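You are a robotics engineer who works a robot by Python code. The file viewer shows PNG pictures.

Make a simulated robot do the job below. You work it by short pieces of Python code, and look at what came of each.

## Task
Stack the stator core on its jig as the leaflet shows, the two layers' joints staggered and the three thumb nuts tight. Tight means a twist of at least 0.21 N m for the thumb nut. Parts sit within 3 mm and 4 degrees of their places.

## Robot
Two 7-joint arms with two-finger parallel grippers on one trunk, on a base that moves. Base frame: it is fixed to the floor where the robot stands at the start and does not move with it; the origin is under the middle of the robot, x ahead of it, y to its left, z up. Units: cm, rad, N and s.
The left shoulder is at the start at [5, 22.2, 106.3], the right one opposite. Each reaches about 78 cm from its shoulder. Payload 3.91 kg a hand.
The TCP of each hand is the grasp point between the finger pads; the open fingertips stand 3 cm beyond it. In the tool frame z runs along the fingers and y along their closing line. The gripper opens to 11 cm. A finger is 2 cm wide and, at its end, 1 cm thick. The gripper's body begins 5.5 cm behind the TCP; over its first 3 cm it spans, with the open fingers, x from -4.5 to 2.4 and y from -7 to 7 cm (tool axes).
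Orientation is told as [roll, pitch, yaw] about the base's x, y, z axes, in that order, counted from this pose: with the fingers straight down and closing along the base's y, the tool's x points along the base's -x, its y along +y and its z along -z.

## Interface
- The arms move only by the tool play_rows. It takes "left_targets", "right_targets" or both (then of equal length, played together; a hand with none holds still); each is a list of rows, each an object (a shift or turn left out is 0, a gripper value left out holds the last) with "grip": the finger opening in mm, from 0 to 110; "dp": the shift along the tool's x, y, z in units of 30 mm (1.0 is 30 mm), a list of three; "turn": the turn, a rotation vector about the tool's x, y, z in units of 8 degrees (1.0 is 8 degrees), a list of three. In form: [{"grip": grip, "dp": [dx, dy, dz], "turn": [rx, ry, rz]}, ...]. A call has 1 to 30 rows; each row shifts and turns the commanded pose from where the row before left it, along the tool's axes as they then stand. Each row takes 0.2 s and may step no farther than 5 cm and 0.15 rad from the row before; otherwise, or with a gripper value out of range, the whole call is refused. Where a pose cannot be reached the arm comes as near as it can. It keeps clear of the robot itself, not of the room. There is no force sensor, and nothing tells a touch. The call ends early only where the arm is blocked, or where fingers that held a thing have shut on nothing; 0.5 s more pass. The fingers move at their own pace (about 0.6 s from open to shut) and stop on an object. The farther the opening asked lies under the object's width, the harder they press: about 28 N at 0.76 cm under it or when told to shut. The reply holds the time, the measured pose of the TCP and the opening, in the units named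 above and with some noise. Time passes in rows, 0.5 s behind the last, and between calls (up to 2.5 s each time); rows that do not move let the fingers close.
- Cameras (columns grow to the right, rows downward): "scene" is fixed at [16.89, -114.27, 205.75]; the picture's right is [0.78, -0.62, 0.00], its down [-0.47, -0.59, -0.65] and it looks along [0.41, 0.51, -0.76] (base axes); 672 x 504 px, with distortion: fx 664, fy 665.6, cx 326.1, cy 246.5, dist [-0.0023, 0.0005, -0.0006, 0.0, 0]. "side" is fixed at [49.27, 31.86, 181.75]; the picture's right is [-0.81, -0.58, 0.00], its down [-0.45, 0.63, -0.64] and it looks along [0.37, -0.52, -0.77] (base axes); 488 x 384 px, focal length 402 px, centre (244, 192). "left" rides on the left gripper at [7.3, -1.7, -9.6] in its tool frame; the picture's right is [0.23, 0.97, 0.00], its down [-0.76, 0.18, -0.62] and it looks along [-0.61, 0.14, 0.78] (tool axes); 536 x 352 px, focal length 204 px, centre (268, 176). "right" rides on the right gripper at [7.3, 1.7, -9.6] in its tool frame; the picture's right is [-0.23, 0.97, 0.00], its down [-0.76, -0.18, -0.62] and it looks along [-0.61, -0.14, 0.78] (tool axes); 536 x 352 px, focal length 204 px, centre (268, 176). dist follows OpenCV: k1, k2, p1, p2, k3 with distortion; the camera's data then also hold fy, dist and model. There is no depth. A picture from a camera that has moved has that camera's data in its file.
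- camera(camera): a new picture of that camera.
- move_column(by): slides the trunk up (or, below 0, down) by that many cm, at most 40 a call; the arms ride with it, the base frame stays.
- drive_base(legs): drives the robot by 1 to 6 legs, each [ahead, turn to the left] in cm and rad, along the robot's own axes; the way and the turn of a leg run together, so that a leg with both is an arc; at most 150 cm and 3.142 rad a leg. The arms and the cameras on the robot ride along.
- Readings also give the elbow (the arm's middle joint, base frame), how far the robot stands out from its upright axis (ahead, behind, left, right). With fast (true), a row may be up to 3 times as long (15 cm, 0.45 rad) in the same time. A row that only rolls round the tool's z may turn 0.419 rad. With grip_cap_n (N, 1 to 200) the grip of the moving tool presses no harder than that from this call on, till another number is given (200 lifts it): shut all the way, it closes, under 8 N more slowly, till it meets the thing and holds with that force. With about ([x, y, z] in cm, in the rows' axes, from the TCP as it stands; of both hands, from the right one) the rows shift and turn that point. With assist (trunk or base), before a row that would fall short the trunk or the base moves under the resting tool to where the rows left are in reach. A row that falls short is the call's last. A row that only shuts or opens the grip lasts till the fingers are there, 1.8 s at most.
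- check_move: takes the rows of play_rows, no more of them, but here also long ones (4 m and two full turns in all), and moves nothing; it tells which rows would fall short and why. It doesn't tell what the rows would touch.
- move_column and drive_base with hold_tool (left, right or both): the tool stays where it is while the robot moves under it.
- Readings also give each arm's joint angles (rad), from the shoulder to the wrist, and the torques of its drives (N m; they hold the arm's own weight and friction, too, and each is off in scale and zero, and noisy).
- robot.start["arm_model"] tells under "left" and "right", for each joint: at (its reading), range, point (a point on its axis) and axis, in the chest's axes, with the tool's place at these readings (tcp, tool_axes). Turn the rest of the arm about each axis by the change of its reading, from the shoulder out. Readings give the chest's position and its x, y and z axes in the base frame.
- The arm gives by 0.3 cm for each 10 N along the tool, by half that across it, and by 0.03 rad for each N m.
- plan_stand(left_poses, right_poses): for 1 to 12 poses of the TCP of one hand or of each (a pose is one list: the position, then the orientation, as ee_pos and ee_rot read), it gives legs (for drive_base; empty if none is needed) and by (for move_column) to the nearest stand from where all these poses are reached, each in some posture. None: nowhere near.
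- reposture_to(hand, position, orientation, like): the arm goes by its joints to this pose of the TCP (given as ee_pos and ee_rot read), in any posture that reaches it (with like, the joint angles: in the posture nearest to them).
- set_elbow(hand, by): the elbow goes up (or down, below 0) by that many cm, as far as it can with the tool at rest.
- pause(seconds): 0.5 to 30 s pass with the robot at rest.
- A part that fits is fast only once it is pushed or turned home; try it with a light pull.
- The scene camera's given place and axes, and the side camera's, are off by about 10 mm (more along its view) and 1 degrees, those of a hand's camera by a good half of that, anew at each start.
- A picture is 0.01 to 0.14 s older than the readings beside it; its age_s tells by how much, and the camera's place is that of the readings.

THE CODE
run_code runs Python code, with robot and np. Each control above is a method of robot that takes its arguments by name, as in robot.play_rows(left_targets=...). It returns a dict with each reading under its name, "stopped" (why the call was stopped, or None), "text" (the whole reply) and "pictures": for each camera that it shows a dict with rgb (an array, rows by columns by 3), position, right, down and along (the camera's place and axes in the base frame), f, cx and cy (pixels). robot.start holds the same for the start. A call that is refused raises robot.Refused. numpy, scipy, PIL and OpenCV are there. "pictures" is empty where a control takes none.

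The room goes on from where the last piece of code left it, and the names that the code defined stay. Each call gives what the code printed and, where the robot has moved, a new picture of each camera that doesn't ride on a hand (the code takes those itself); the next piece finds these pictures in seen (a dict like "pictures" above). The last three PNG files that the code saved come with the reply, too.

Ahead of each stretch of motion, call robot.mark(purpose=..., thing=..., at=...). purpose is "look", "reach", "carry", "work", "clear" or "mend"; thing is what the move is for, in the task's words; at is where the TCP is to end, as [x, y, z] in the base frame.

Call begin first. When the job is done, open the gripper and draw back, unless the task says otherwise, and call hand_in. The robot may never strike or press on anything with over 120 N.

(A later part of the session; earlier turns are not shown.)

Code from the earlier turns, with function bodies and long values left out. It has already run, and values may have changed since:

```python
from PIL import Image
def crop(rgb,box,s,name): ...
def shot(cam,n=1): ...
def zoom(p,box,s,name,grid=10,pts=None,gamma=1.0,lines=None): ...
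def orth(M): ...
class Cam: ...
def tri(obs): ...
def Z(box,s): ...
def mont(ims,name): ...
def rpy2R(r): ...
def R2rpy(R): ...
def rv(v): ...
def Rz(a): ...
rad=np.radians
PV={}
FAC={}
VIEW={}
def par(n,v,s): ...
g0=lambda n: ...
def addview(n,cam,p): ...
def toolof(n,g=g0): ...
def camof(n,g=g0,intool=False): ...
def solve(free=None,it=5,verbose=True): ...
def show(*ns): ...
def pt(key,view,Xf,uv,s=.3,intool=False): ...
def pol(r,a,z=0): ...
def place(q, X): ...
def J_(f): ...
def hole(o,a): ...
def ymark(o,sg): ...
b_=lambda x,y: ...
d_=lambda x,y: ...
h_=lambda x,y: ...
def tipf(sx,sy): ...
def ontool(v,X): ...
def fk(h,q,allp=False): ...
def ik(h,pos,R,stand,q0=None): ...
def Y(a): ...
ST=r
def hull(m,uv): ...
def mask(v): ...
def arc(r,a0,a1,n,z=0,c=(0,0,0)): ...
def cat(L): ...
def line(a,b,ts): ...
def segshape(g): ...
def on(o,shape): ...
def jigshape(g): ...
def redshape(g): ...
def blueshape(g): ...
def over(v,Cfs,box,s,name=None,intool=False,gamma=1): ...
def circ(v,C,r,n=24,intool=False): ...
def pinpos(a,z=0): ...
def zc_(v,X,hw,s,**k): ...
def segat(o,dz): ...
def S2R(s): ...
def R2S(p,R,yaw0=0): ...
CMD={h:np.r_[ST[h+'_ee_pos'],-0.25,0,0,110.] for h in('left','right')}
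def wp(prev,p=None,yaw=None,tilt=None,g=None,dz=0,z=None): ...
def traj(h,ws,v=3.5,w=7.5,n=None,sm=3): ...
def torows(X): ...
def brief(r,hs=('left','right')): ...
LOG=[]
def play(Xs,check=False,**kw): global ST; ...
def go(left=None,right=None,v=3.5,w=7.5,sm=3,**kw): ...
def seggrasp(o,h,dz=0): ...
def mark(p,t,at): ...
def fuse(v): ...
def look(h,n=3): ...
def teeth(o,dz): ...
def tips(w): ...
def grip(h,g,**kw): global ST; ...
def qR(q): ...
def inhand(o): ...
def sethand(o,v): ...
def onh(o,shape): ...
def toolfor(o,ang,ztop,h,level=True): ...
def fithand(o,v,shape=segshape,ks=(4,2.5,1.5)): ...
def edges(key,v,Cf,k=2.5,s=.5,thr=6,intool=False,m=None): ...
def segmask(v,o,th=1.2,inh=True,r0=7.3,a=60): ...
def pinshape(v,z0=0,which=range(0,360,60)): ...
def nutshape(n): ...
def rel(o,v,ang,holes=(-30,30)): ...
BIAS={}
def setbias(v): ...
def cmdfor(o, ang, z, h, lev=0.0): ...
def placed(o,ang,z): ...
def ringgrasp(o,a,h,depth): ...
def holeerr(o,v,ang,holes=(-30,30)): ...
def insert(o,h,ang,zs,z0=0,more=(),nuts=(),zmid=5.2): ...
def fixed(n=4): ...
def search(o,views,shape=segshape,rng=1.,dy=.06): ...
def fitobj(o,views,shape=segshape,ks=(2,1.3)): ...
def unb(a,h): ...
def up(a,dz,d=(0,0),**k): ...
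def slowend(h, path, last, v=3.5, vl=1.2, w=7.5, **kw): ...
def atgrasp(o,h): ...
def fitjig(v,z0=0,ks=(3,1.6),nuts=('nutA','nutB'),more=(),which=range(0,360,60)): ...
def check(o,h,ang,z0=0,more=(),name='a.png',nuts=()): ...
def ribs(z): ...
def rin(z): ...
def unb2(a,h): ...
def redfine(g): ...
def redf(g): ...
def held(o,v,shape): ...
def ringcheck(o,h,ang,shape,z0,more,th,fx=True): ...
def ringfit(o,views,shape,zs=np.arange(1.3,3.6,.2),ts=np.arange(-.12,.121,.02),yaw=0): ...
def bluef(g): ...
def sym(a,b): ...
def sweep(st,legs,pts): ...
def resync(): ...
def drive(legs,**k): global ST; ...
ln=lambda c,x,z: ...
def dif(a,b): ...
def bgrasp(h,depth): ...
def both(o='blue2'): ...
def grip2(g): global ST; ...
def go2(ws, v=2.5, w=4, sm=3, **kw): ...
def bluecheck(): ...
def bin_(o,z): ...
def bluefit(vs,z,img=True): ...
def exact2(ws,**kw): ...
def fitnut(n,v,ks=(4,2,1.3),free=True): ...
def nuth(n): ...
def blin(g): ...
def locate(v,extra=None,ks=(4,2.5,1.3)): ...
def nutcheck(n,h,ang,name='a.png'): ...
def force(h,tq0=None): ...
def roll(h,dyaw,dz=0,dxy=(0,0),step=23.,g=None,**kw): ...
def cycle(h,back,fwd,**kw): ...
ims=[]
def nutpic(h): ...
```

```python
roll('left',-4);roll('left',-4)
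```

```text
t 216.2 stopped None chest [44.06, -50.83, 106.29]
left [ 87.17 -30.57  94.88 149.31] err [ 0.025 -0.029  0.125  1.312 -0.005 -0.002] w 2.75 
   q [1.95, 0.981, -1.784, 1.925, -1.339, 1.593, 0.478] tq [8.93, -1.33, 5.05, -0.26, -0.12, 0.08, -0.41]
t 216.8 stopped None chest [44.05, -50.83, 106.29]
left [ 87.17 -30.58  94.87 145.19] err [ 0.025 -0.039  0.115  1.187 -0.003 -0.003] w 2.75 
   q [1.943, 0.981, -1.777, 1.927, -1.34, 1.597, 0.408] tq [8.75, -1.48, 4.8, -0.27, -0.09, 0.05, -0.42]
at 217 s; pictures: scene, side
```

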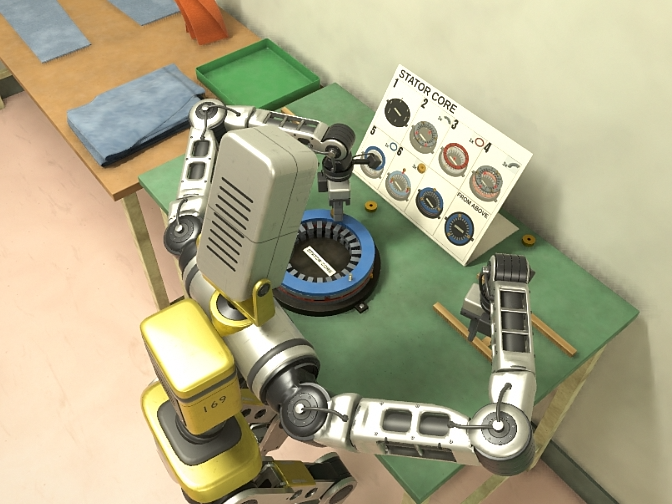

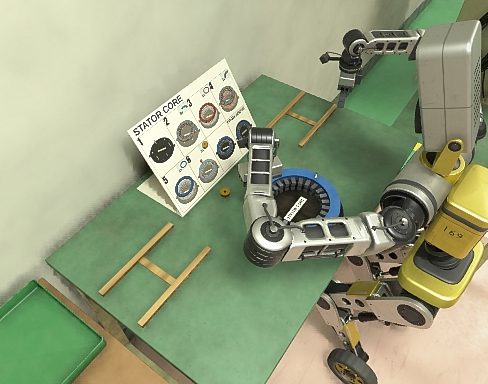

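```python
c=CMD['left'].copy();mark('clear','thumb nut',c[:3]+[0,0,3]);grip('left',42)
a=dict(p=PV['nutB']+[0,0,1.9],yaw=246);BIAS['left']=np.array([-.05,-.2,-.05,0,0,0])
mark('reach','thumb nut',a['p'])
path=[dict(z=97.3,yaw=c[3]+10),up(a,8.3,(-3,0),yaw=215),up(unb2(a,'left'),1.8)]
go(path,w=8.2,v=2.5)
v=look('left');fitnut('nutB',v);setbias(v);print(BIAS['left'])
go([unb2(a,'left')],v=.7,sm=1)
v=look('left');fitnut('nutB',v)
w=grip('left',0,grip_cap_n=18)
if 2.6<w<3.2:
    par('h_nutB',[0,0,1.9],[.5,.5,.5])
    t=pinpos(0,10.0);mark('carry','thumb nut',pinpos(0,8.1));c=CMD['left']
    path=[dict(p=c[:3]+[-1,0,5]),dict(p=[93.5,-35,97.6]),dict(p=t+[1.2,.8,.8]),dict(p=t,yaw=244)]
    go(path,v=3,check=True);go(path,v=3)
    e=nutcheck('nutB','left',0)
```

```text
t 217.3 stopped None chest [44.07, -50.82, 106.29]
left [ 87.01 -30.6   94.69 144.21] err [-0.135 -0.059 -0.065  0.213 -0.003 -0.002] w 4.23 
   q [1.941, 0.981, -1.777, 1.929, -1.344, 1.595, 0.393] tq [10.3, -0.78, 5.56, -0.99, -0.07, -0.01, 0.06]
t 220.8 stopped None chest [44.12, -50.75, 106.39]
left [ 98.81 -29.4   90.38 246.55] err [-0.153  0.043  0.102  0.554 -0.    -0.001] w 4.23 
   q [1.855, 0.73, -1.93, 1.382, -1.332, 1.445, 1.85] tq [14.11, -0.28, 5.51, -0.92, -0.15, -0.01, 0.12]
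L44 cam-derived minus ee [ 0.04 -0.14 -0.13] [-0.003 -0.003 -0.001]
nutB [ 98.913 -29.643  86.528] in tool [-0.124  0.136  3.788] 0
[-0.134 -0.025  0.037  0.517 -0.002 -0.002]
t 221.8 stopped None chest [44.12, -50.76, 106.39]
left [ 98.81 -29.52  88.39 245.92] err [-0.237  0.098 -0.001  0.441 -0.001 -0.004] w 4.23 
   q [1.82, 0.728, -1.937, 1.384, -1.351, 1.408, 1.847] tq [13.88, -0.5, 5.35, -1.06, -0.11, -0.06, 0.09]
L45 cam-derived minus ee [ 0.13 -0.2   0.05] [-0.002 -0.001 -0.   ]
nutB [ 98.913 -29.643  86.528] in tool [-0.007  0.037  1.889] 0
t 223.3 stopped None chest [44.12, -50.76, 106.39]
left [ 98.81 -29.52  88.36 245.92] err [-0.237  0.098 -0.031  0.441 -0.001 -0.004] w 0.03 
   q [1.82, 0.728, -1.937, 1.386, -1.351, 1.408, 1.847] tq [13.94, -0.61, 5.28, -1.17, -0.08, 0.04, 0.11]
at 223 s; pictures: scene, side
```

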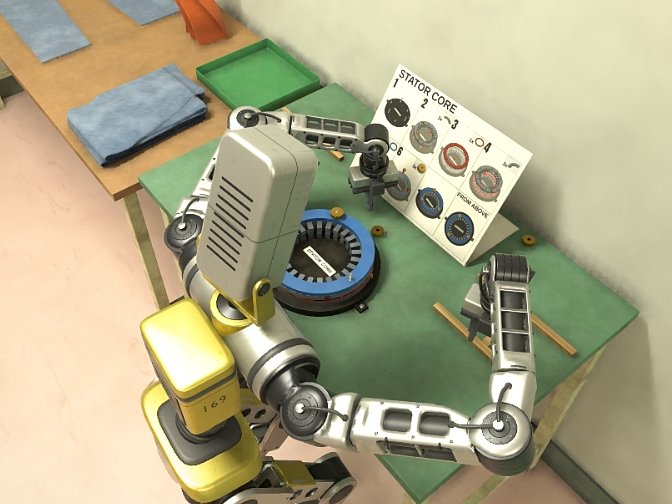

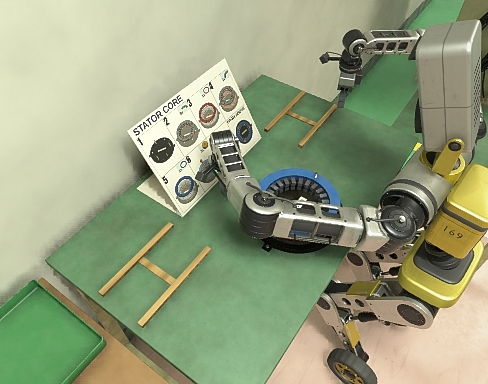

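```python
s,d=fixed();v=look('left')
mont([zoom(VIEW[x]['p'],(0,0,536,260),1,None,grid=0) for x in ('L44','L45',v)],'a.png')
mont([zoom(VIEW[s]['p'],(310,170,410,260),8,None),zoom(VIEW[d]['p'],(180,150,290,240),8,None)],'b.png')
print(camof(s).atz([377,230.5],86.53))
c_=CMD['left'].copy();CMD['left']=wp(c,g=42);X=traj('left',path,2.5,8.2);CMD['left']=c_;print(X[:,:4].round(1))
```

```text
L46 cam-derived minus ee [ 0.13 -0.18  0.06] [-0.002 -0.001 -0.   ]
[ 94.439 -37.098  86.53 ]
[[ 87.1 -30.5  94.8 144. ]
 [ 87.1 -30.5  95.4 146.6]
 [ 87.4 -30.5  96.3 151.8]
 [ 88.1 -30.4  97.1 159.7]
 [ 89.1 -30.3  97.2 167.5]
 [ 90.2 -30.2  97.1 175.4]
 [ 91.3 -30.1  97.  183.2]
 [ 92.5 -30.   97.  191.1]
 [ 93.6 -29.9  96.9 198.9]
 [ 94.7 -29.8  96.8 206.8]
 [ 95.7 -29.7  96.2 214.6]
 [ 96.6 -29.6  95.1 222.5]
 [ 97.4 -29.5  93.5 230.3]
 [ 98.2 -29.5  91.9 238.2]
 [ 98.7 -29.5  90.8 243.4]
 [ 99.  -29.4  90.3 246. ]]
at 223 s; pictures: a.png, b.png
```

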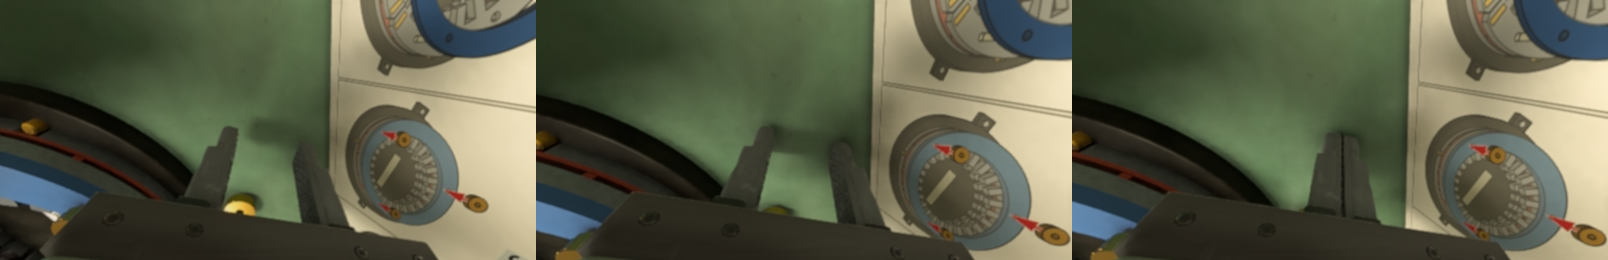

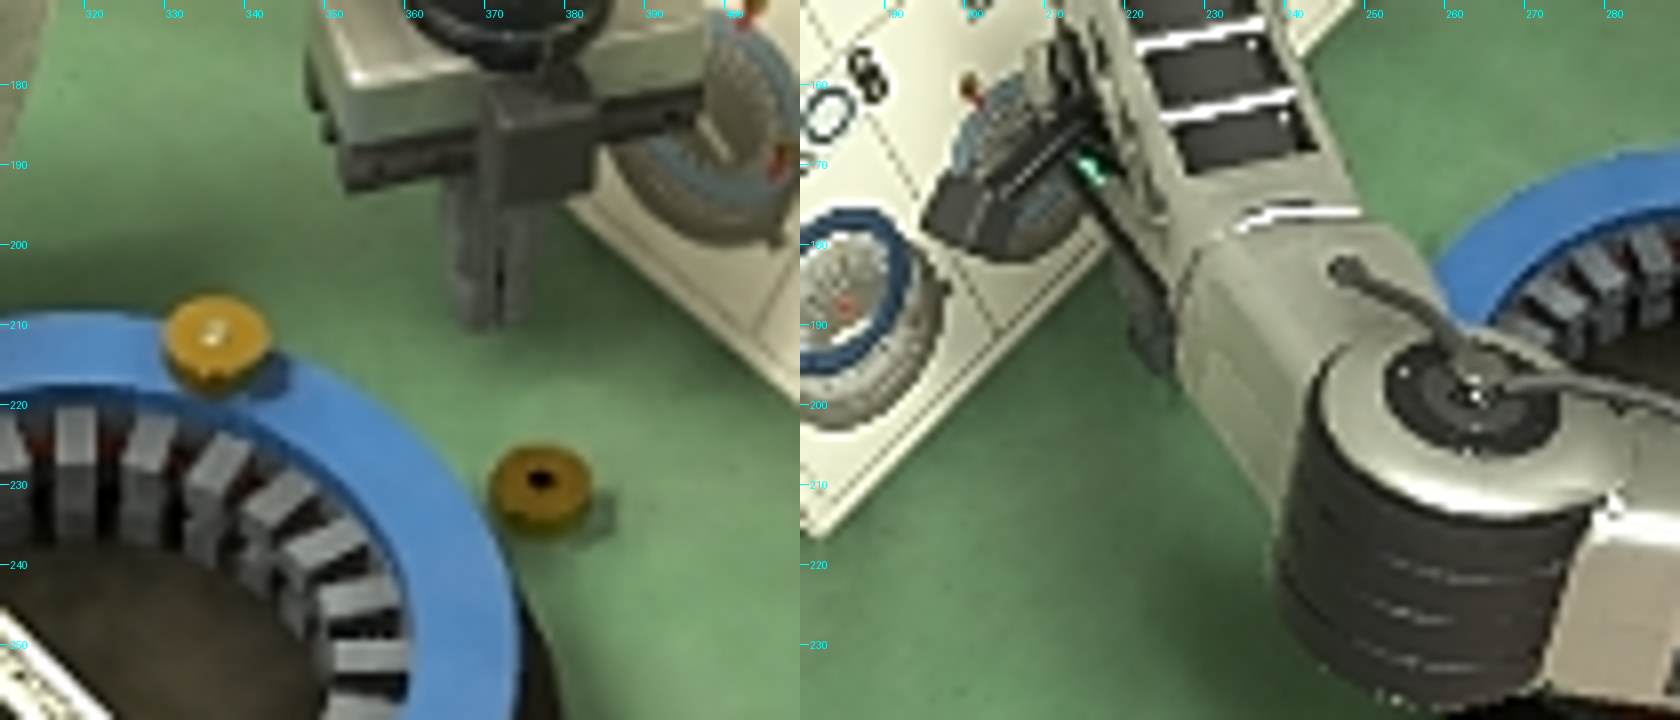

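```python
par('nutB2',camof(s).atz([377.1,229.5],86.53),[1,1,.03])
for k in(2,1.2): edges(s+'nutB2e',s,nutshape('nutB2'),k);solve(['nutB2'],it=2,verbose=False)
print(PV['nutB2']);setbias('L45')
a=dict(p=PV['nutB2']+[0,0,1.9],yaw=200);mark('mend','thumb nut',a['p'])
go([dict(dz=2.5,yaw=238),up(unb2(a,'left'),2.8,(.7,1.2),yaw=206,g=42),up(unb2(a,'left'),2)],v=2.2)
v=look('left');fitnut('nutB2',v);setbias(v);print(BIAS['left'])
over(v,[nutshape('nutB2')],(0,0,536,260),2,'a.png')
if len(FAC[v+'nutB2e'].tg)>18:
    a=dict(p=PV['nutB2']+[0,0,1.9],yaw=200)
    go([unb2(a,'left')],v=.7,sm=1)
    v=look('left');fitnut('nutB2',v)
    w=grip('left',0)
    if 2.6<w<3.2:
        par('h_nutB',[0,0,1.9],[.5,.5,.5])
        t=pinpos(0,10.0);mark('carry','thumb nut',pinpos(0,8.1));c=CMD['left']
        path=[dict(dz=7.5,yaw=208),dict(p=[91,-39,97.8],yaw=216),dict(p=t+[1.2,.8,.8],yaw=242),dict(p=t,yaw=244)]
        go(path,v=3,check=True);go(path,v=3)
        e=nutcheck('nutB','left',0,'b.png')
```

```text
[ 94.677 -36.899  86.53 ]
t 225.5 stopped None chest [44.13, -50.91, 106.24]
left [ 94.63 -37.05  90.28 199.86] err [-0.22  -0.15  -0.125  0.292 -0.004 -0.   ] w 4.18 
   q [1.852, 0.653, -1.88, 1.566, -1.346, 1.438, 1.3] tq [13.26, -0.35, 5.58, -1.0, -0.07, -0.01, 0.14]
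L47 cam-derived minus ee [ 0.11 -0.04  0.1 ] [0.002 0.001 0.001]
nutB2 [ 94.7   -36.888  86.522] in tool [ 0.098 -0.178  3.811] 23
[-0.182 -0.176 -0.07   0.309 -0.003 -0.   ]
t 226.6 stopped None chest [44.13, -50.91, 106.24]
left [ 94.63 -36.69  88.56 199.97] err [-0.252  0.022  0.068  0.282 -0.004  0.001] w 4.18 
   q [1.82, 0.66, -1.892, 1.569, -1.368, 1.407, 1.3] tq [13.74, 0.09, 5.56, -0.71, -0.13, -0.06, 0.13]
L48 cam-derived minus ee [ 0.22 -0.02  0.12] [0.001 0.    0.   ]
nutB2 [ 94.703 -36.881  86.525] in tool [-0.063  0.098  2.099] 24
t 227.7 stopped None chest [44.13, -50.91, 106.24]
left [ 94.61 -36.72  88.55 199.97] err [-0.272 -0.008  0.058  0.282 -0.004  0.001] w 2.74 
   q [1.82, 0.66, -1.892, 1.571, -1.37, 1.405, 1.302] tq [13.53, -0.19, 5.44, -1.04, -0.07, 0.04, 0.11]
12 every row is in reach
t 230.6 stopped None chest [44.13, -50.81, 106.38]
left [ 77.26 -47.05  97.21 244.15] err [-0.121 -0.029  0.242  0.148 -0.006  0.003] w 2.74 
   q [2.126, 0.504, -1.798, 2.073, -1.114, 1.393, 2.683] tq [10.05, 0.32, 4.94, -2.08, -0.03, -0.01, 0.13]
L49 cam-derived minus ee [ 0.2  -0.24  0.07] [-0.001  0.002  0.001]
located [78, 7, 14, 29, 0] true-cmd [-0.025 -0.205  0.22   0.154 -0.008  0.004]
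nut in tool [ 0.05  -0.014  1.974] nut top - stud foot [-0.023 -0.169  8.246]
at 231 s; pictures: scene, side, a.png, b.png
```

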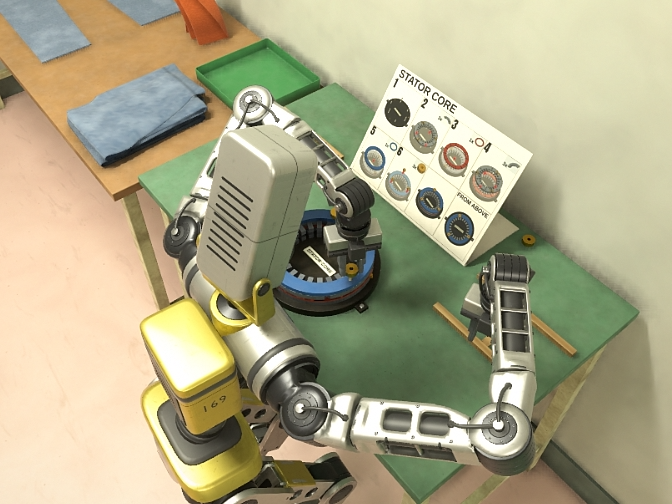

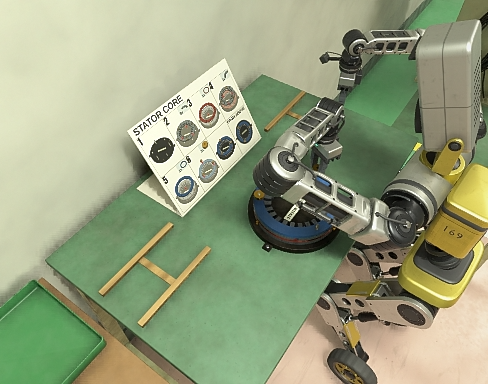

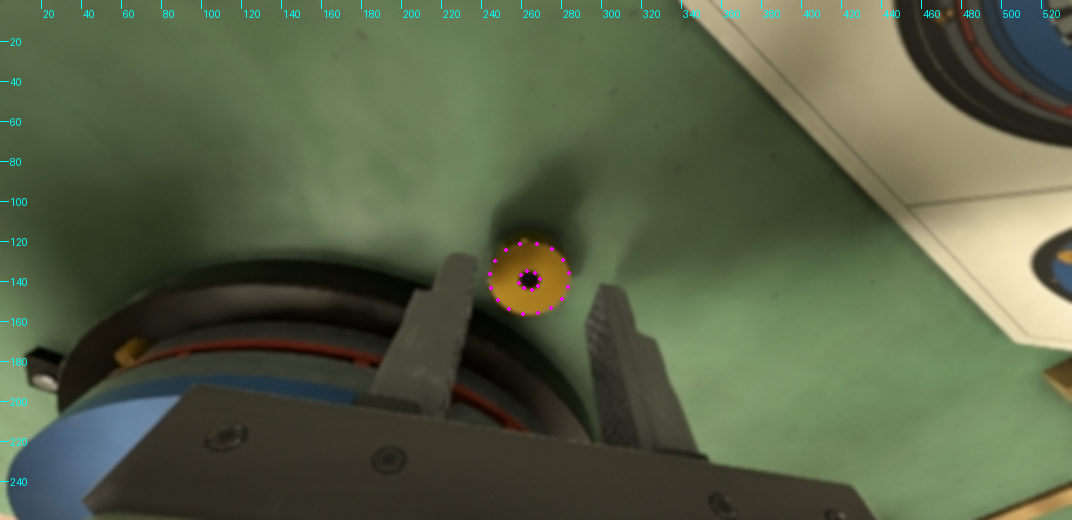

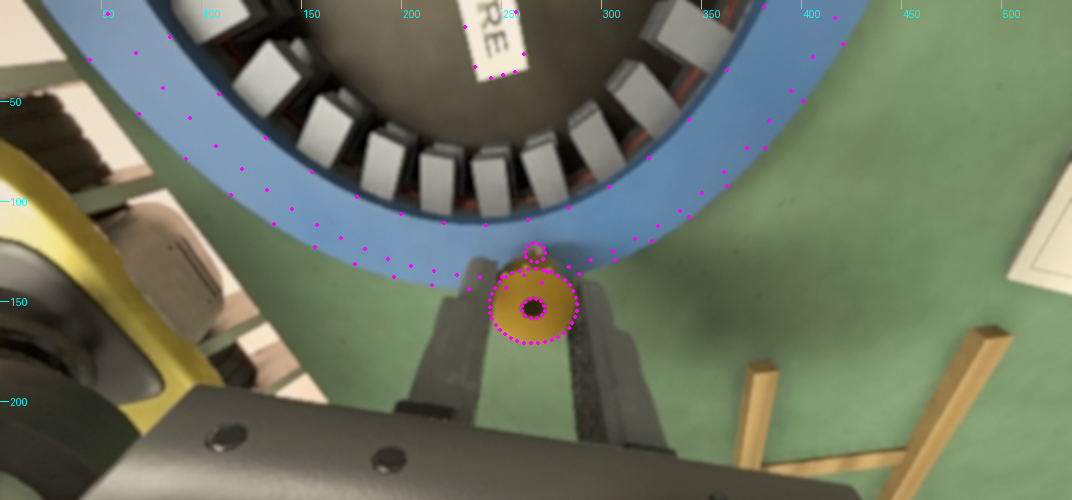

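```python
TQ0=ST['left_joint torques'];c=CMD['left']
go([dict(p=c[:3]+[.04,.16,-.45],yaw=249),dict(dz=-.95,yaw=254)],v=.35,sm=1)
e=nutcheck('nutB','left',0)
if e[2]<7.1 and np.abs(e[:2]).max()<.2:
    c=CMD['left'];go([dict(dz=5.92-e[2])],v=.32,sm=1)
    e=nutcheck('nutB','left',0);print(force('left',TQ0))
    roll('left',-326,check=True)
    if e[2]<6.35:
        mark('work','thumb nut',pinpos(0,7.7))
        roll('left',-326)
        e=nutcheck('nutB','left',0,'b.png')
```

```text
t 232.0 stopped None chest [44.12, -50.81, 106.38]
left [ 77.39 -46.8   95.64 254.  ] err [-0.031  0.061  0.072  0.003 -0.008  0.002] w 2.74 
   q [2.122, 0.506, -1.841, 2.094, -1.141, 1.347, 2.855] tq [9.97, 0.32, 4.67, -2.18, -0.15, 0.01, 0.09]
L50 cam-derived minus ee [ 0.19 -0.16  0.09] [-0.001 -0.002 -0.001]
located [75, 7, 14, 32, 0] true-cmd [-0.001 -0.138  0.133 -0.037 -0.008  0.002]
nut in tool [ 0.025 -0.003  2.026] nut top - stud foot [0.039 0.031 6.707]
t 232.8 stopped None chest [44.11, -50.83, 106.39]
left [ 77.29 -46.98  95.16 253.89] err [-0.131 -0.119  0.378 -0.111 -0.008 -0.001] w 2.74 
   q [2.114, 0.504, -1.85, 2.101, -1.157, 1.337, 2.861] tq [7.72, -0.26, 2.49, -0.69, -0.04, 0.03, 0.18]
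L51 cam-derived minus ee [ 0.07  0.02 -0.01] [0.    0.    0.002]
located [74, 7, 14, 32, 0] true-cmd [-0.032 -0.163  0.396 -0.076 -0.007 -0.001]
nut in tool [ 0.013 -0.01   2.045] nut top - stud foot [ 0.003 -0.003  6.164]
[-1.   1.6 -8.3]
15 every row is in reach
t 236.2 stopped None chest [44.13, -50.81, 106.2]
left [ 77.38 -46.97  95.16 -71.51] err [-0.041 -0.109  0.378  0.495 -0.002 -0.001] w 2.74 
   q [1.66, 0.518, -1.379, 2.1, -1.384, 1.73, -2.697] tq [9.26, 0.08, 3.99, -0.44, -0.17, -0.18, 0.04]
L52 cam-derived minus ee [ 0.03  0.02 -0.13] [-0.002 -0.002 -0.   ]
located [76, 8, 7, 39, 4] true-cmd [-0.018 -0.174  0.25   0.562 -0.003 -0.001]
nut in tool [0.054 0.003 1.955] nut top - stud foot [0.009 0.031 6.107]
at 236 s; pictures: scene, side, a.png, b.png
```

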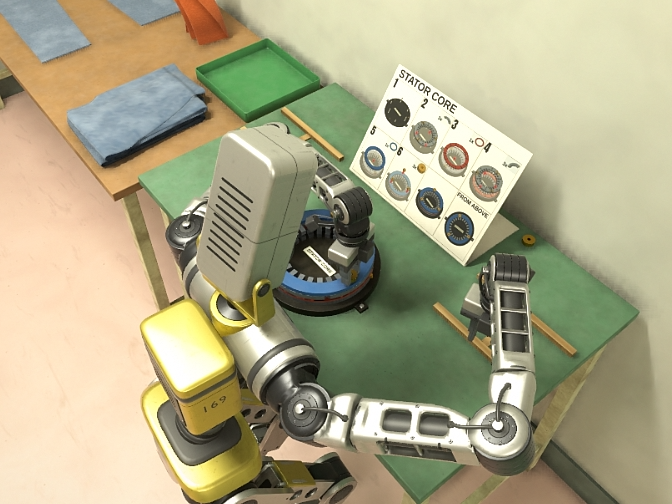

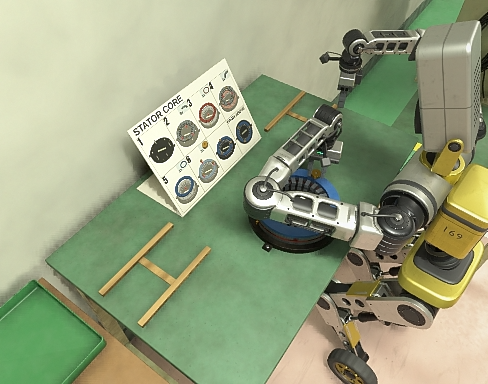

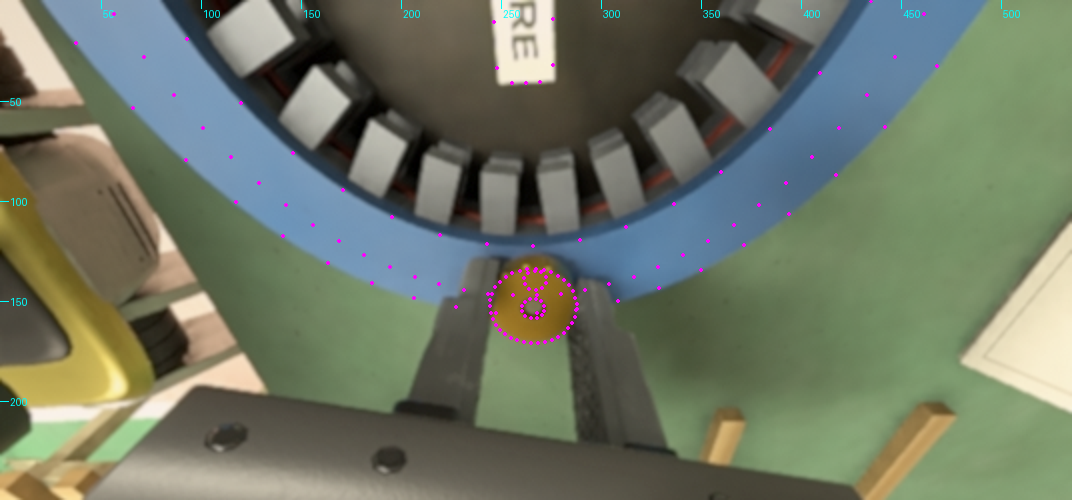

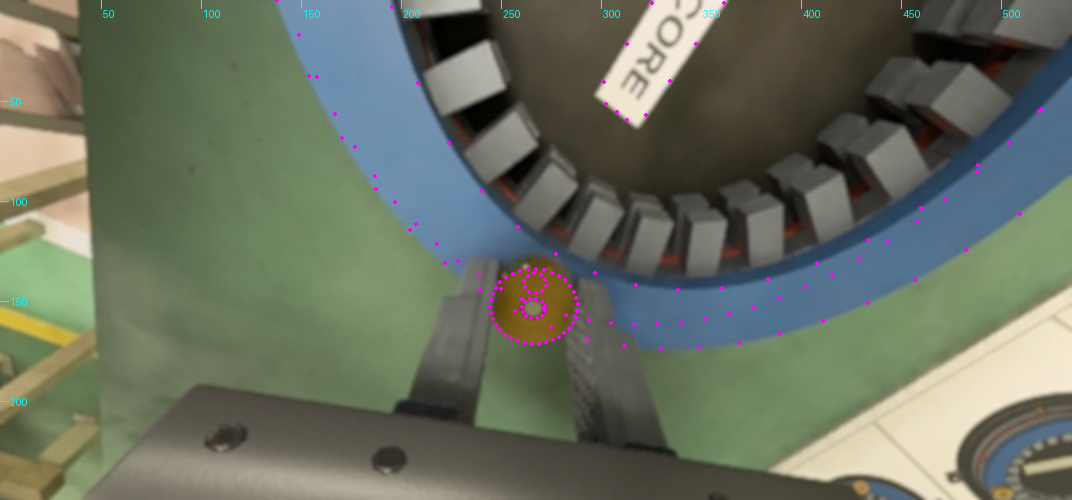

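```python
FREE={'left':.107,'right':.043}
def tw(h): return round((FREE[h]-ST[h+'_joint torques'][6])*(1 if h=='left' else -1),2)
def seated(h): return tw(h)>.19 or ST[h+'_grip_width']>2.84 or ST['stopped']
for i in range(3):
    cycle('left',315,315);print('torque',tw('left'))
    if seated('left'): break
e=nutcheck('nutB','left',0)
```

```text
t 243.7 stopped None chest [44.22, -50.87, 106.37]
left [ 77.43 -47.03  94.8  -71.91] err [ 0.009 -0.169  0.018  0.094 -0.001 -0.   ] w 2.74 
   q [1.653, 0.518, -1.389, 2.103, -1.396, 1.723, -2.702] tq [11.59, 2.19, 5.95, -0.42, 0.06, 0.74, 0.04]
torque 0.07
t 251.8 stopped None chest [44.19, -50.89, 106.36]
left [ 77.34 -47.03  94.69 -71.56] err [-0.081 -0.169 -0.092  0.438  0.001  0.003] w 2.74 
   q [1.653, 0.515, -1.384, 2.1, -1.393, 1.731, -2.697] tq [13.35, 1.2, 6.89, -0.88, -0.03, 0.07, 0.17]
torque -0.06
t 259.5 stopped None chest [44.16, -50.92, 106.36]
left [ 77.42 -46.94  94.81 -71.39] err [-0.001 -0.079  0.028  0.609 -0.002  0.003] w 2.74 
   q [1.655, 0.517, -1.386, 2.1, -1.391, 1.726, -2.695] tq [11.86, 0.13, 6.13, -0.99, -0.23, 0.15, -0.18]
torque 0.29
L53 cam-derived minus ee [ 0.26 -0.1   0.17] [-0.001 -0.002  0.001]
located [75, 8, 7, 35, 4] true-cmd [ 0.014 -0.218  0.081  0.697 -0.003  0.003]
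nut in tool [ 0.099 -0.032  2.107] nut top - stud foot [-0.013  0.02   5.788]
at 259 s; pictures: scene, side, a.png
```

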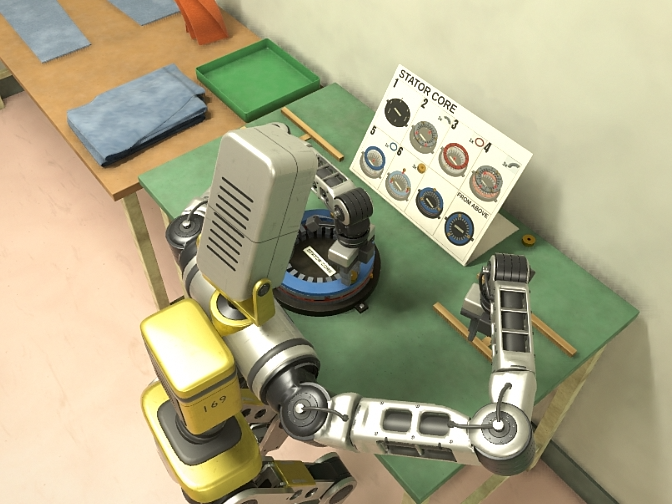

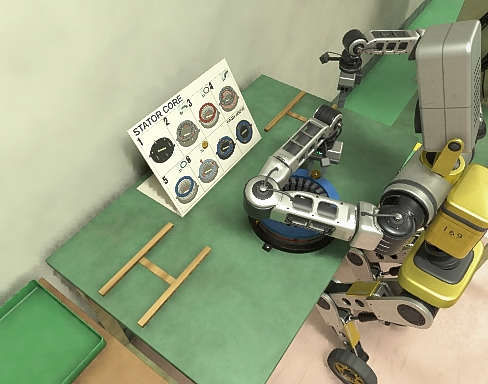

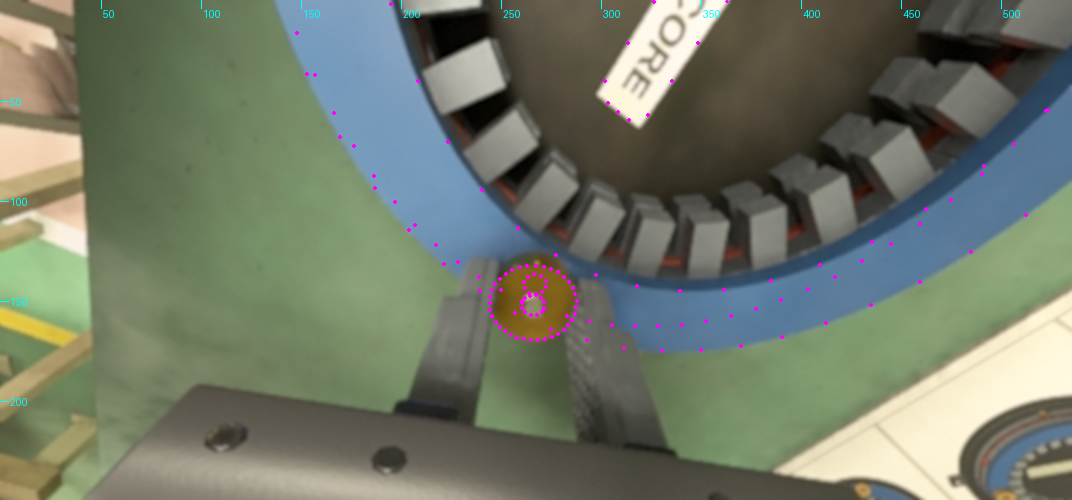

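```python
for i in range(3):
    roll('left',-5,grip_cap_n=26);print('torque',tw('left'))
    if tw('left')>.44 or ST['stopped']: break
```

```text
t 260.1 stopped None chest [44.16, -50.92, 106.35]
left [ 77.42 -46.94  94.81 -76.38] err [-0.001 -0.079  0.028  0.624 -0.004  0.001] w 2.72 
   q [1.649, 0.517, -1.379, 2.1, -1.393, 1.731, -2.779] tq [11.64, 0.32, 6.1, -1.03, -0.04, 0.11, -0.22]
torque 0.33
t 260.7 stopped None chest [44.16, -50.92, 106.35]
left [ 77.42 -46.94  94.8  -80.96] err [-0.001 -0.079  0.018  1.041 -0.002  0.002] w 2.72 
   q [1.644, 0.515, -1.374, 2.1, -1.395, 1.737, -2.861] tq [11.5, 0.07, 6.21, -0.9, -0.11, 0.24, -0.29]
torque 0.4
t 261.3 stopped None chest [44.16, -50.92, 106.35]
left [ 77.42 -46.93  94.81 -85.89] err [-0.001 -0.069  0.028  1.114 -0.002  0.002] w 2.72 
   q [1.637, 0.513, -1.367, 2.098, -1.398, 1.744, -2.946] tq [11.64, -0.01, 6.13, -0.8, -0.19, 0.22, -0.37]
torque 0.48
at 261 s; pictures: scene, side
```

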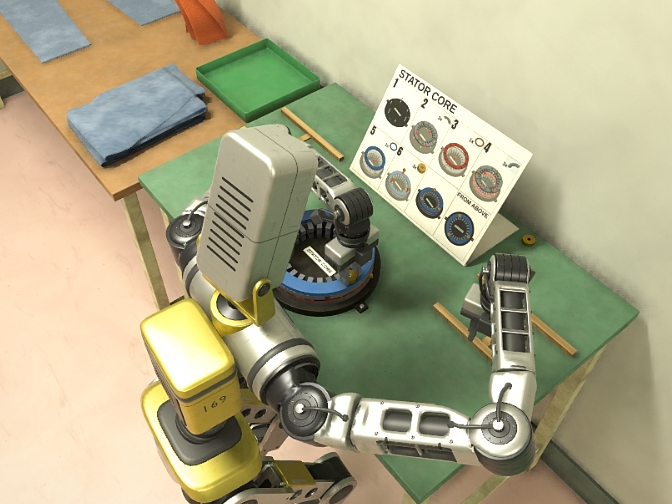

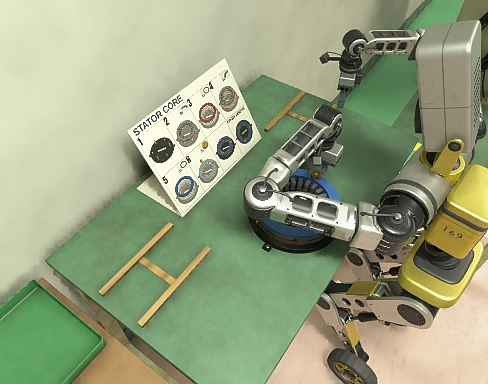

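```python
s,d=fixed()
par('nutC',camof(s).atz([528.4,238.7],86.53),[1,1,.03])
for k in(2,1.2): edges(s+'nutCe',s,nutshape('nutC'),k,thr=3);solve(['nutC'],it=2,verbose=False)
print(PV['nutC'])
TILT=35
def tilted(top,az,back=0):
    u=pol(1,az);t=rad(TILT);zt=np.sin(t)*u-np.cos(t)*np.array([0,0,1.]);ax=np.cross([0,0,1],-u)
    return dict(p=np.array(top)+.5*u+[0,0,-.66]-(3+back)*zt,yaw=az-180,tilt=ax[:2]*t)
legs=[[-6.3,.7]]
end,o_=sweep((44.15,-50.9,-.089),legs,[[8.9,-17],[-29.3,-20]]);print(end,o_[:,0,0].max(),o_[-1])
st=[end[0],end[1],106.3,end[2]]
for a in (tilted(PV['nutC'],40),tilted(PV['nutC'],40,10),tilted(pinpos(240,8.2),90),dict(p=pinpos(240,7.9),yaw=-80,tilt=[0,0])):
    R=S2R(np.r_[a['p'],a['yaw'],a['tilt']]);e,q=ik('right',a['p'],R,st,ST['right_joint angles']);P_=fk('right',q,True)[2]@Rz(st[3]).T+st[:3];print(R[:,2].round(2),round(e,2),q.round(2),'elbow',P_[3].round(0),'wrist',P_[5].round(0))
c=CMD['left'].copy();mark('clear','thumb nut',[76,-24,101]);grip('left',42)
go([dict(z=98,yaw=c[3]+12),dict(p=[76,-24,101],yaw=0)],w=8.2)
mark('reach','thumb nut',tilted(PV['nutC'],40)['p'])
drive(legs,hold_tool='right')
```

```text
[120.933 -61.689  86.53 ]
(np.float64(38.18565799559967), np.float64(-52.49303158024406), 0.611) 55.22809915376213 [[ 55.228 -61.311]
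 [ 25.661 -85.684]]
[ 0.44  0.37 -0.82] 0.0 [ 1.57  0.96 -1.7   0.66 -1.19  0.93 -0.49] elbow [ 84. -76. 106.] wrist [112. -69. 104.]
[ 0.44  0.37 -0.82] 0.0 [ 1.86  1.21 -1.8   1.04 -1.33  1.07 -0.31] elbow [ 80. -83. 109.] wrist [107. -73. 112.]
[ 0.    0.57 -0.82] 0.0 [ 1.85  0.62 -1.61  2.24 -1.73  1.06  0.77] elbow [ 84. -67. 113.] wrist [ 68. -43. 113.]
[ 0.  0. -1.] 0.0 [ 1.91  0.24 -1.69  1.77 -1.25  1.48  0.35] elbow [ 81. -56. 116.] wrist [ 68. -30. 114.]
t 262.6 stopped None chest [44.15, -50.92, 106.35]
left [ 77.43 -46.95  94.78 -86.69] err [ 0.009 -0.089 -0.002  0.311 -0.002  0.001] w 4.2 
   q [1.635, 0.513, -1.367, 2.098, -1.4, 1.744, -2.96] tq [10.69, 1.01, 4.78, -0.57, -0.15, -0.04, 0.09]
t 265.5 stopped None chest [44.15, -50.91, 106.32]
left [ 75.73 -24.13 100.98   0.17] err [-0.27  -0.13  -0.02   0.172 -0.004  0.004] w 4.2 
   q [1.78, 1.344, -1.236, 2.253, -1.168, 1.948, -2.049] tq [6.82, -1.37, 3.75, -1.95, 0.05, 0.12, 0.14]
t: 271.9
left_ee_pos: [45.08, -11.58, 100.85]
left_ee_rot: [-0.004, 0.004, 0.705]
left_grip_width: 4.2
left_joint angles: [1.761, 1.347, -1.229, 2.264, -1.178, 1.939, -2.049]
left_joint torques: [6.26, -0.73, 4.18, -1.75, -0.02, 0.02, 0.1]
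left_elbow: [19.69, -3.34, 109.02]
right_ee_pos: [84.97, -78.04, 99.06]
right_ee_rot: [0.002, 0.001, -2.799]
right_grip_width: 4.2
right_joint angles: [1.847, 1.876, -1.363, 2.059, -1.417, 2.025, 0.475]
right_joint torques: [2.36, -1.75, 5.14, 0.65, -0.08, -0.19, 0.09]
right_elbow: [66.35, -95.46, 105.18]
trunk travel left (down, up): [-30.9, 17.4]
robot x, y, heading: [38.0, -52.88, 0.609]
stands out: [33.8, 29.3, 57.3, 56.6]
chest position: [38.12, -52.37, 106.81]
chest axes: [[0.8184, 0.5747, 0.0002], [-0.5747, 0.8184, 0.0], [-0.0001, -0.0001, 1.0]]
at 272 s; pictures: scene, side
```

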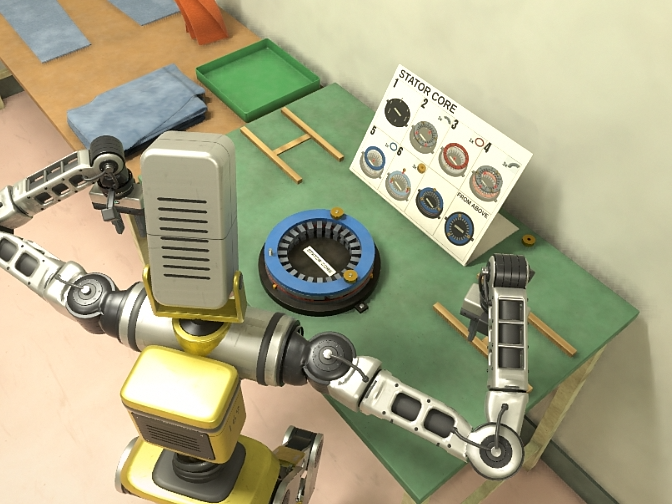

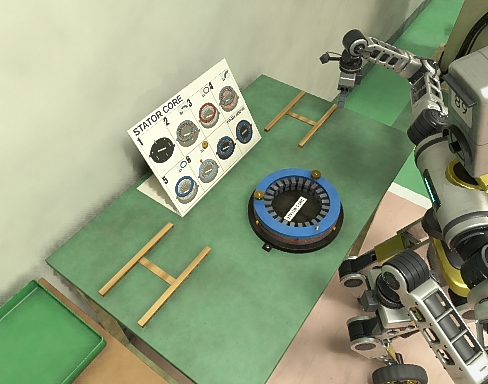

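```python
s,d=fixed()
from PIL import Image
Image.fromarray(VIEW[s]['p']['rgb'].astype(np.uint8)).resize((1344,1008),Image.LANCZOS).save('a.png')
Image.fromarray(VIEW[d]['p']['rgb'].astype(np.uint8)).resize((976,768),Image.LANCZOS).save('b.png')
print(camof(s).proj(np.array([PV['nutC']])),camof(d).proj(np.array([PV['nutC']])),PV['nutd'])
```

```text
[[528.548 238.82 ]] [[228.601 110.262]] [1.495 0.399]
at 272 s; pictures: a.png, b.png
```

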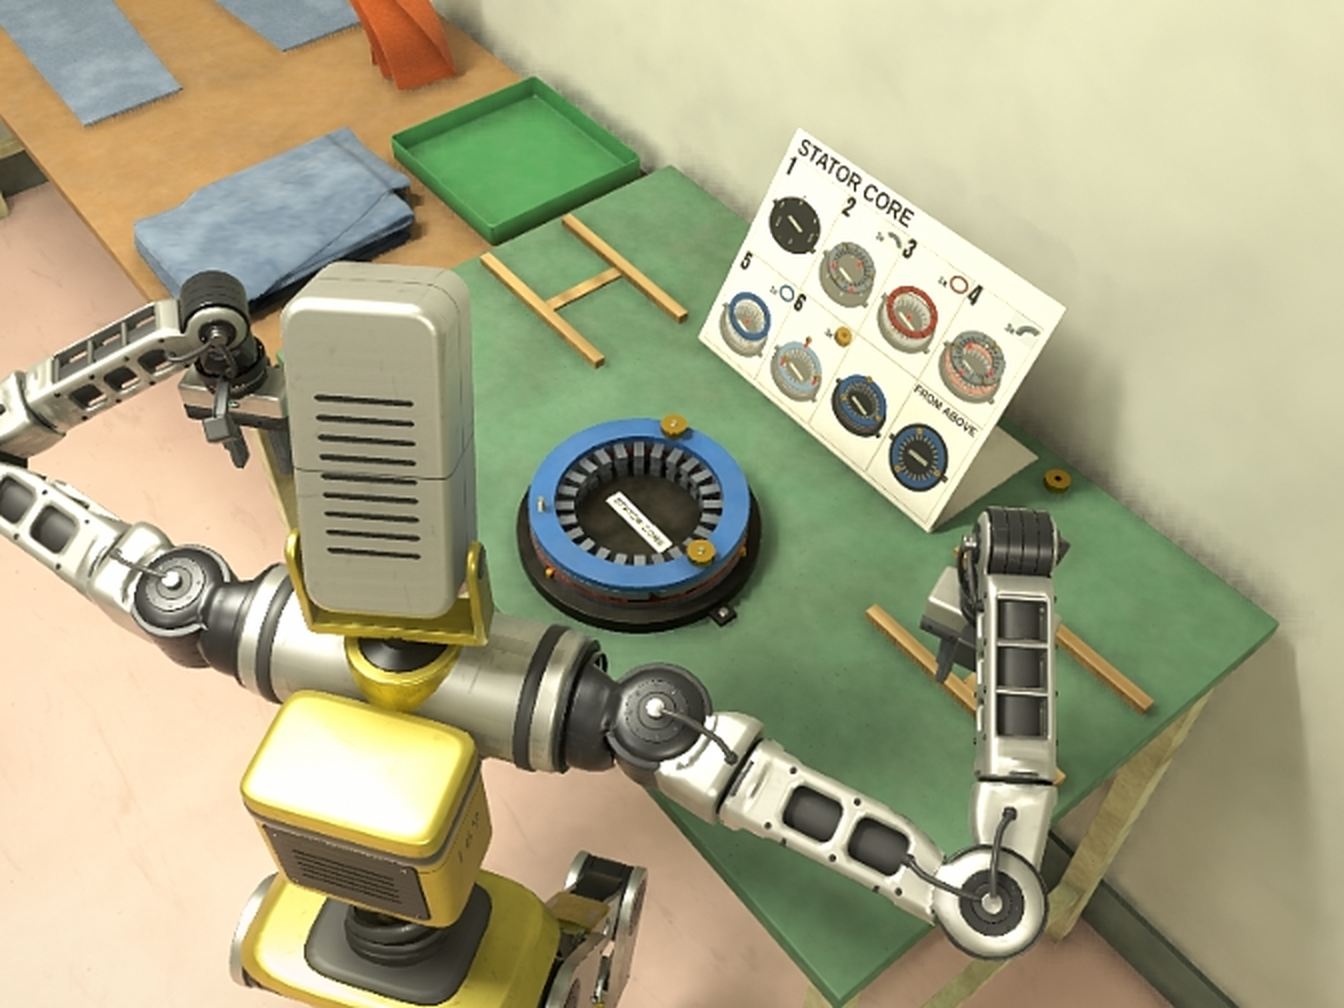

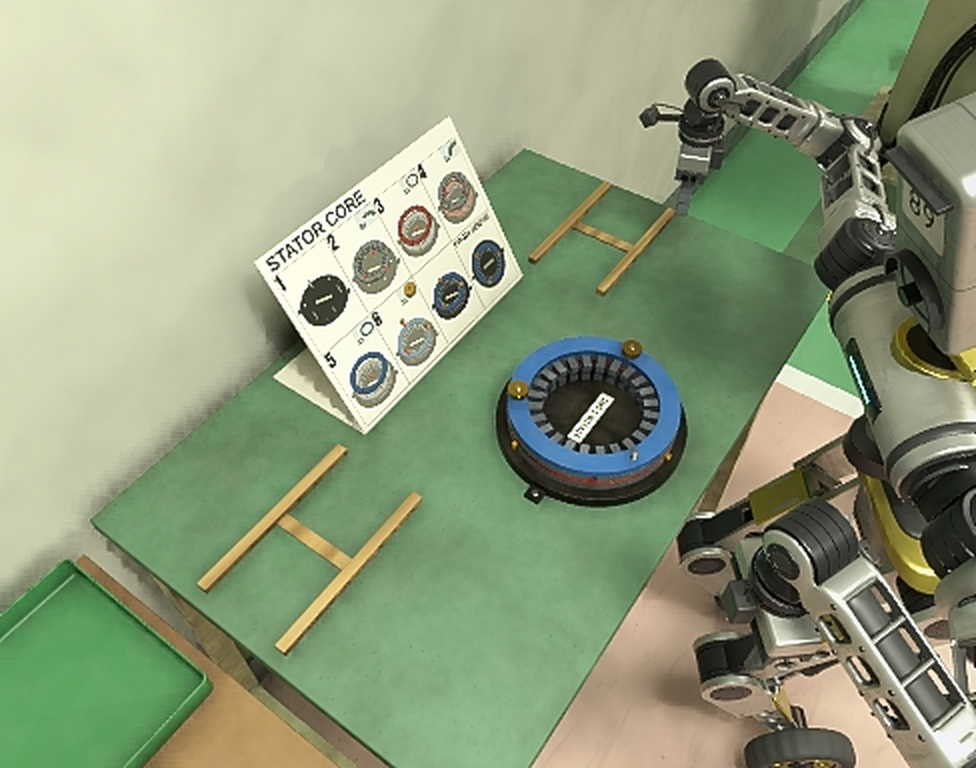

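```python
v=look('right');c=camof(v);print(c.proj(np.array([PV['nutC']])))
zoom(VIEW[v]['p'],(0,0,536,352),2,'a.png',grid=50,pts=c.proj(np.array([PV['nutC'],[103.6,-57.3,85.5],[118.7,-57.3,111.5]])))
a10=tilted(PV['nutC'],40,10);a4=tilted(PV['nutC'],40,4);a0=tilted(PV['nutC'],40,0)
print(a10,a4,a0)
go(right=[a10,a4,a0],check=True)
over(s,[nutshape('nutC')],(490,205,570,275),10,'b.png')
```

```text
R27 cam-derived minus ee [-0.07 -0.02  0.05] [0.    0.001 0.004]
[[1735.27  4665.947]]
{'p': array([115.604, -66.16 ,  96.519]), 'yaw': -140, 'tilt': array([ 0.393, -0.468])} {'p': array([118.241, -63.948,  91.604]), 'yaw': -140, 'tilt': array([ 0.393, -0.468])} {'p': array([119.998, -62.473,  88.327]), 'yaw': -140, 'tilt': array([ 0.393, -0.468])}
15 every row is in reach
at 272 s; pictures: scene, side, a.png, b.png
```

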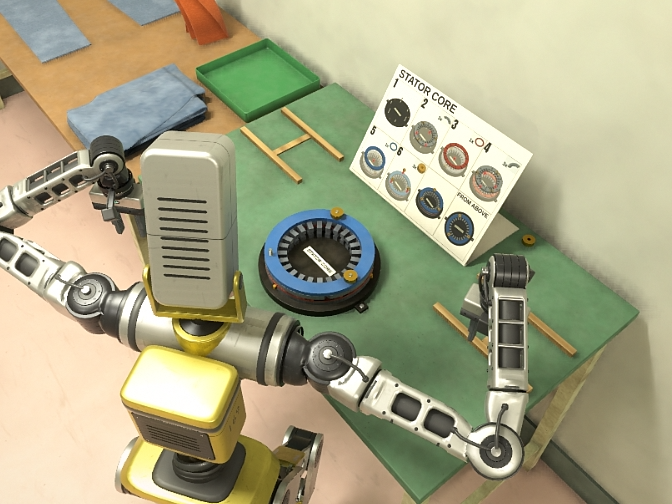

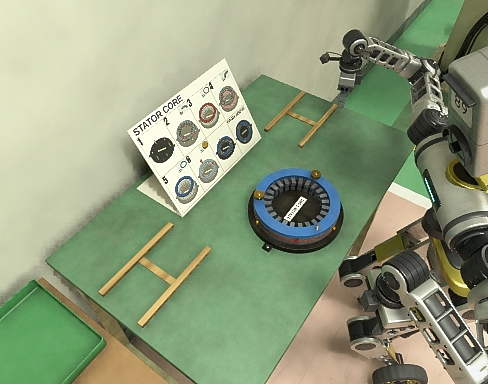

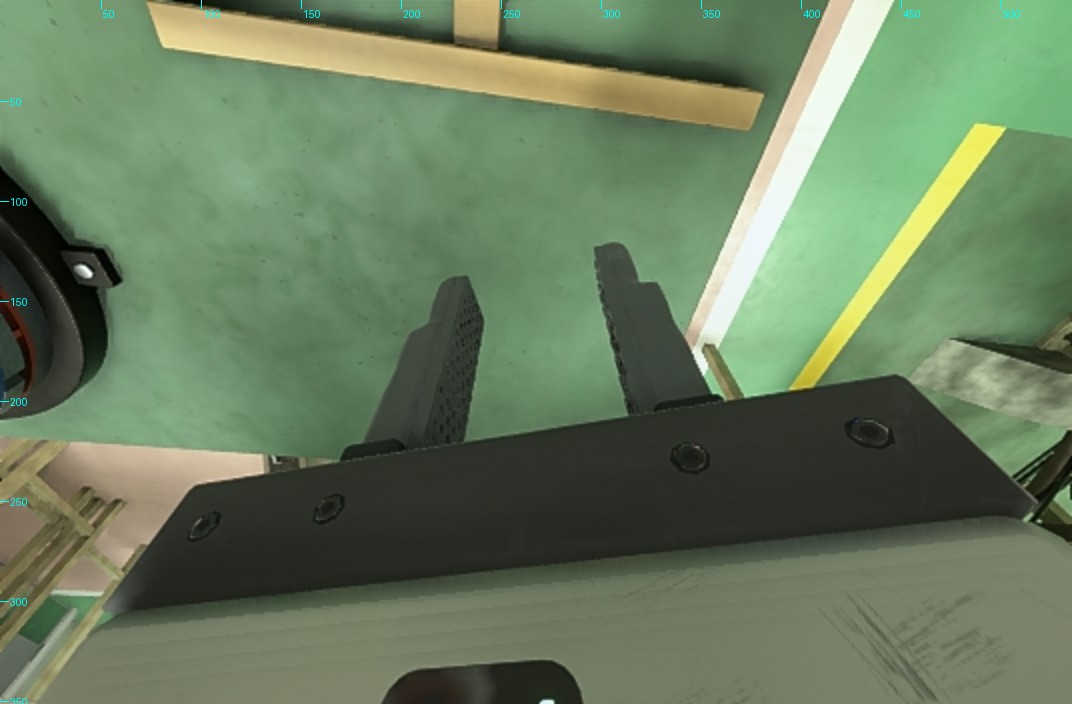

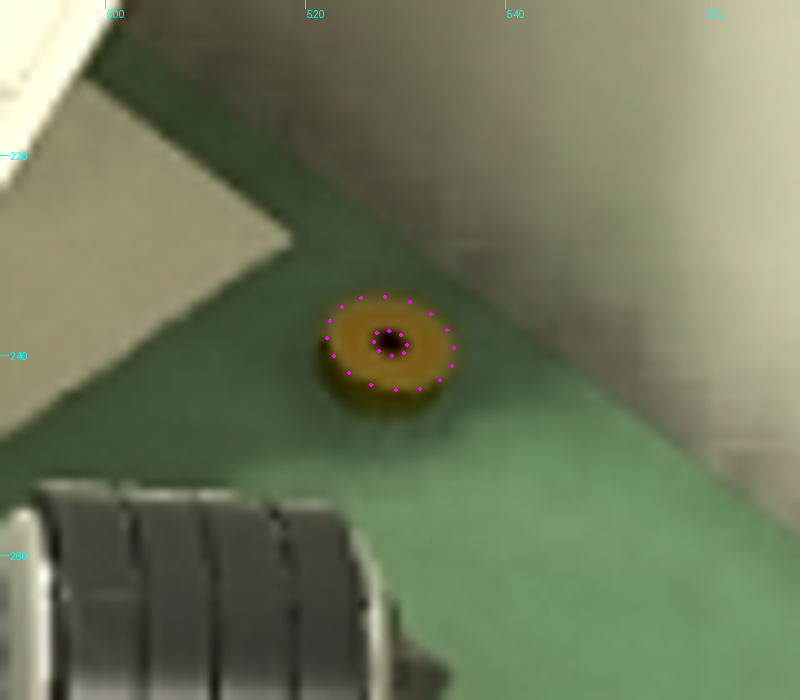

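```python
a35=tilted(PV['nutC'],40,3.5)
mark('reach','thumb nut',a0['p'])
go(right=[a10,a35])
v=look('right');c=camof(v)
zoom(VIEW[v]['p'],(0,0,536,352),2,'a.png',grid=50,pts=c.proj(nutshape('nutC')(g0)[0]))
```

```text
t 275.2 stopped None chest [38.12, -52.37, 106.85]
right [ 118.65  -63.73   91.17 -139.8 ] err [ 0.19   0.034 -0.024  0.198  0.001  0.002] w 4.2 
   q [1.506, 1.066, -1.438, 0.82, -1.424, 1.033, -0.394] tq [11.73, 1.4, 4.98, 1.33, 0.21, -0.77, -0.01]
R28 cam-derived minus ee [-0.24 -0.1   0.14] [-0.003 -0.    -0.003]
at 275 s; pictures: scene, side, a.png
```

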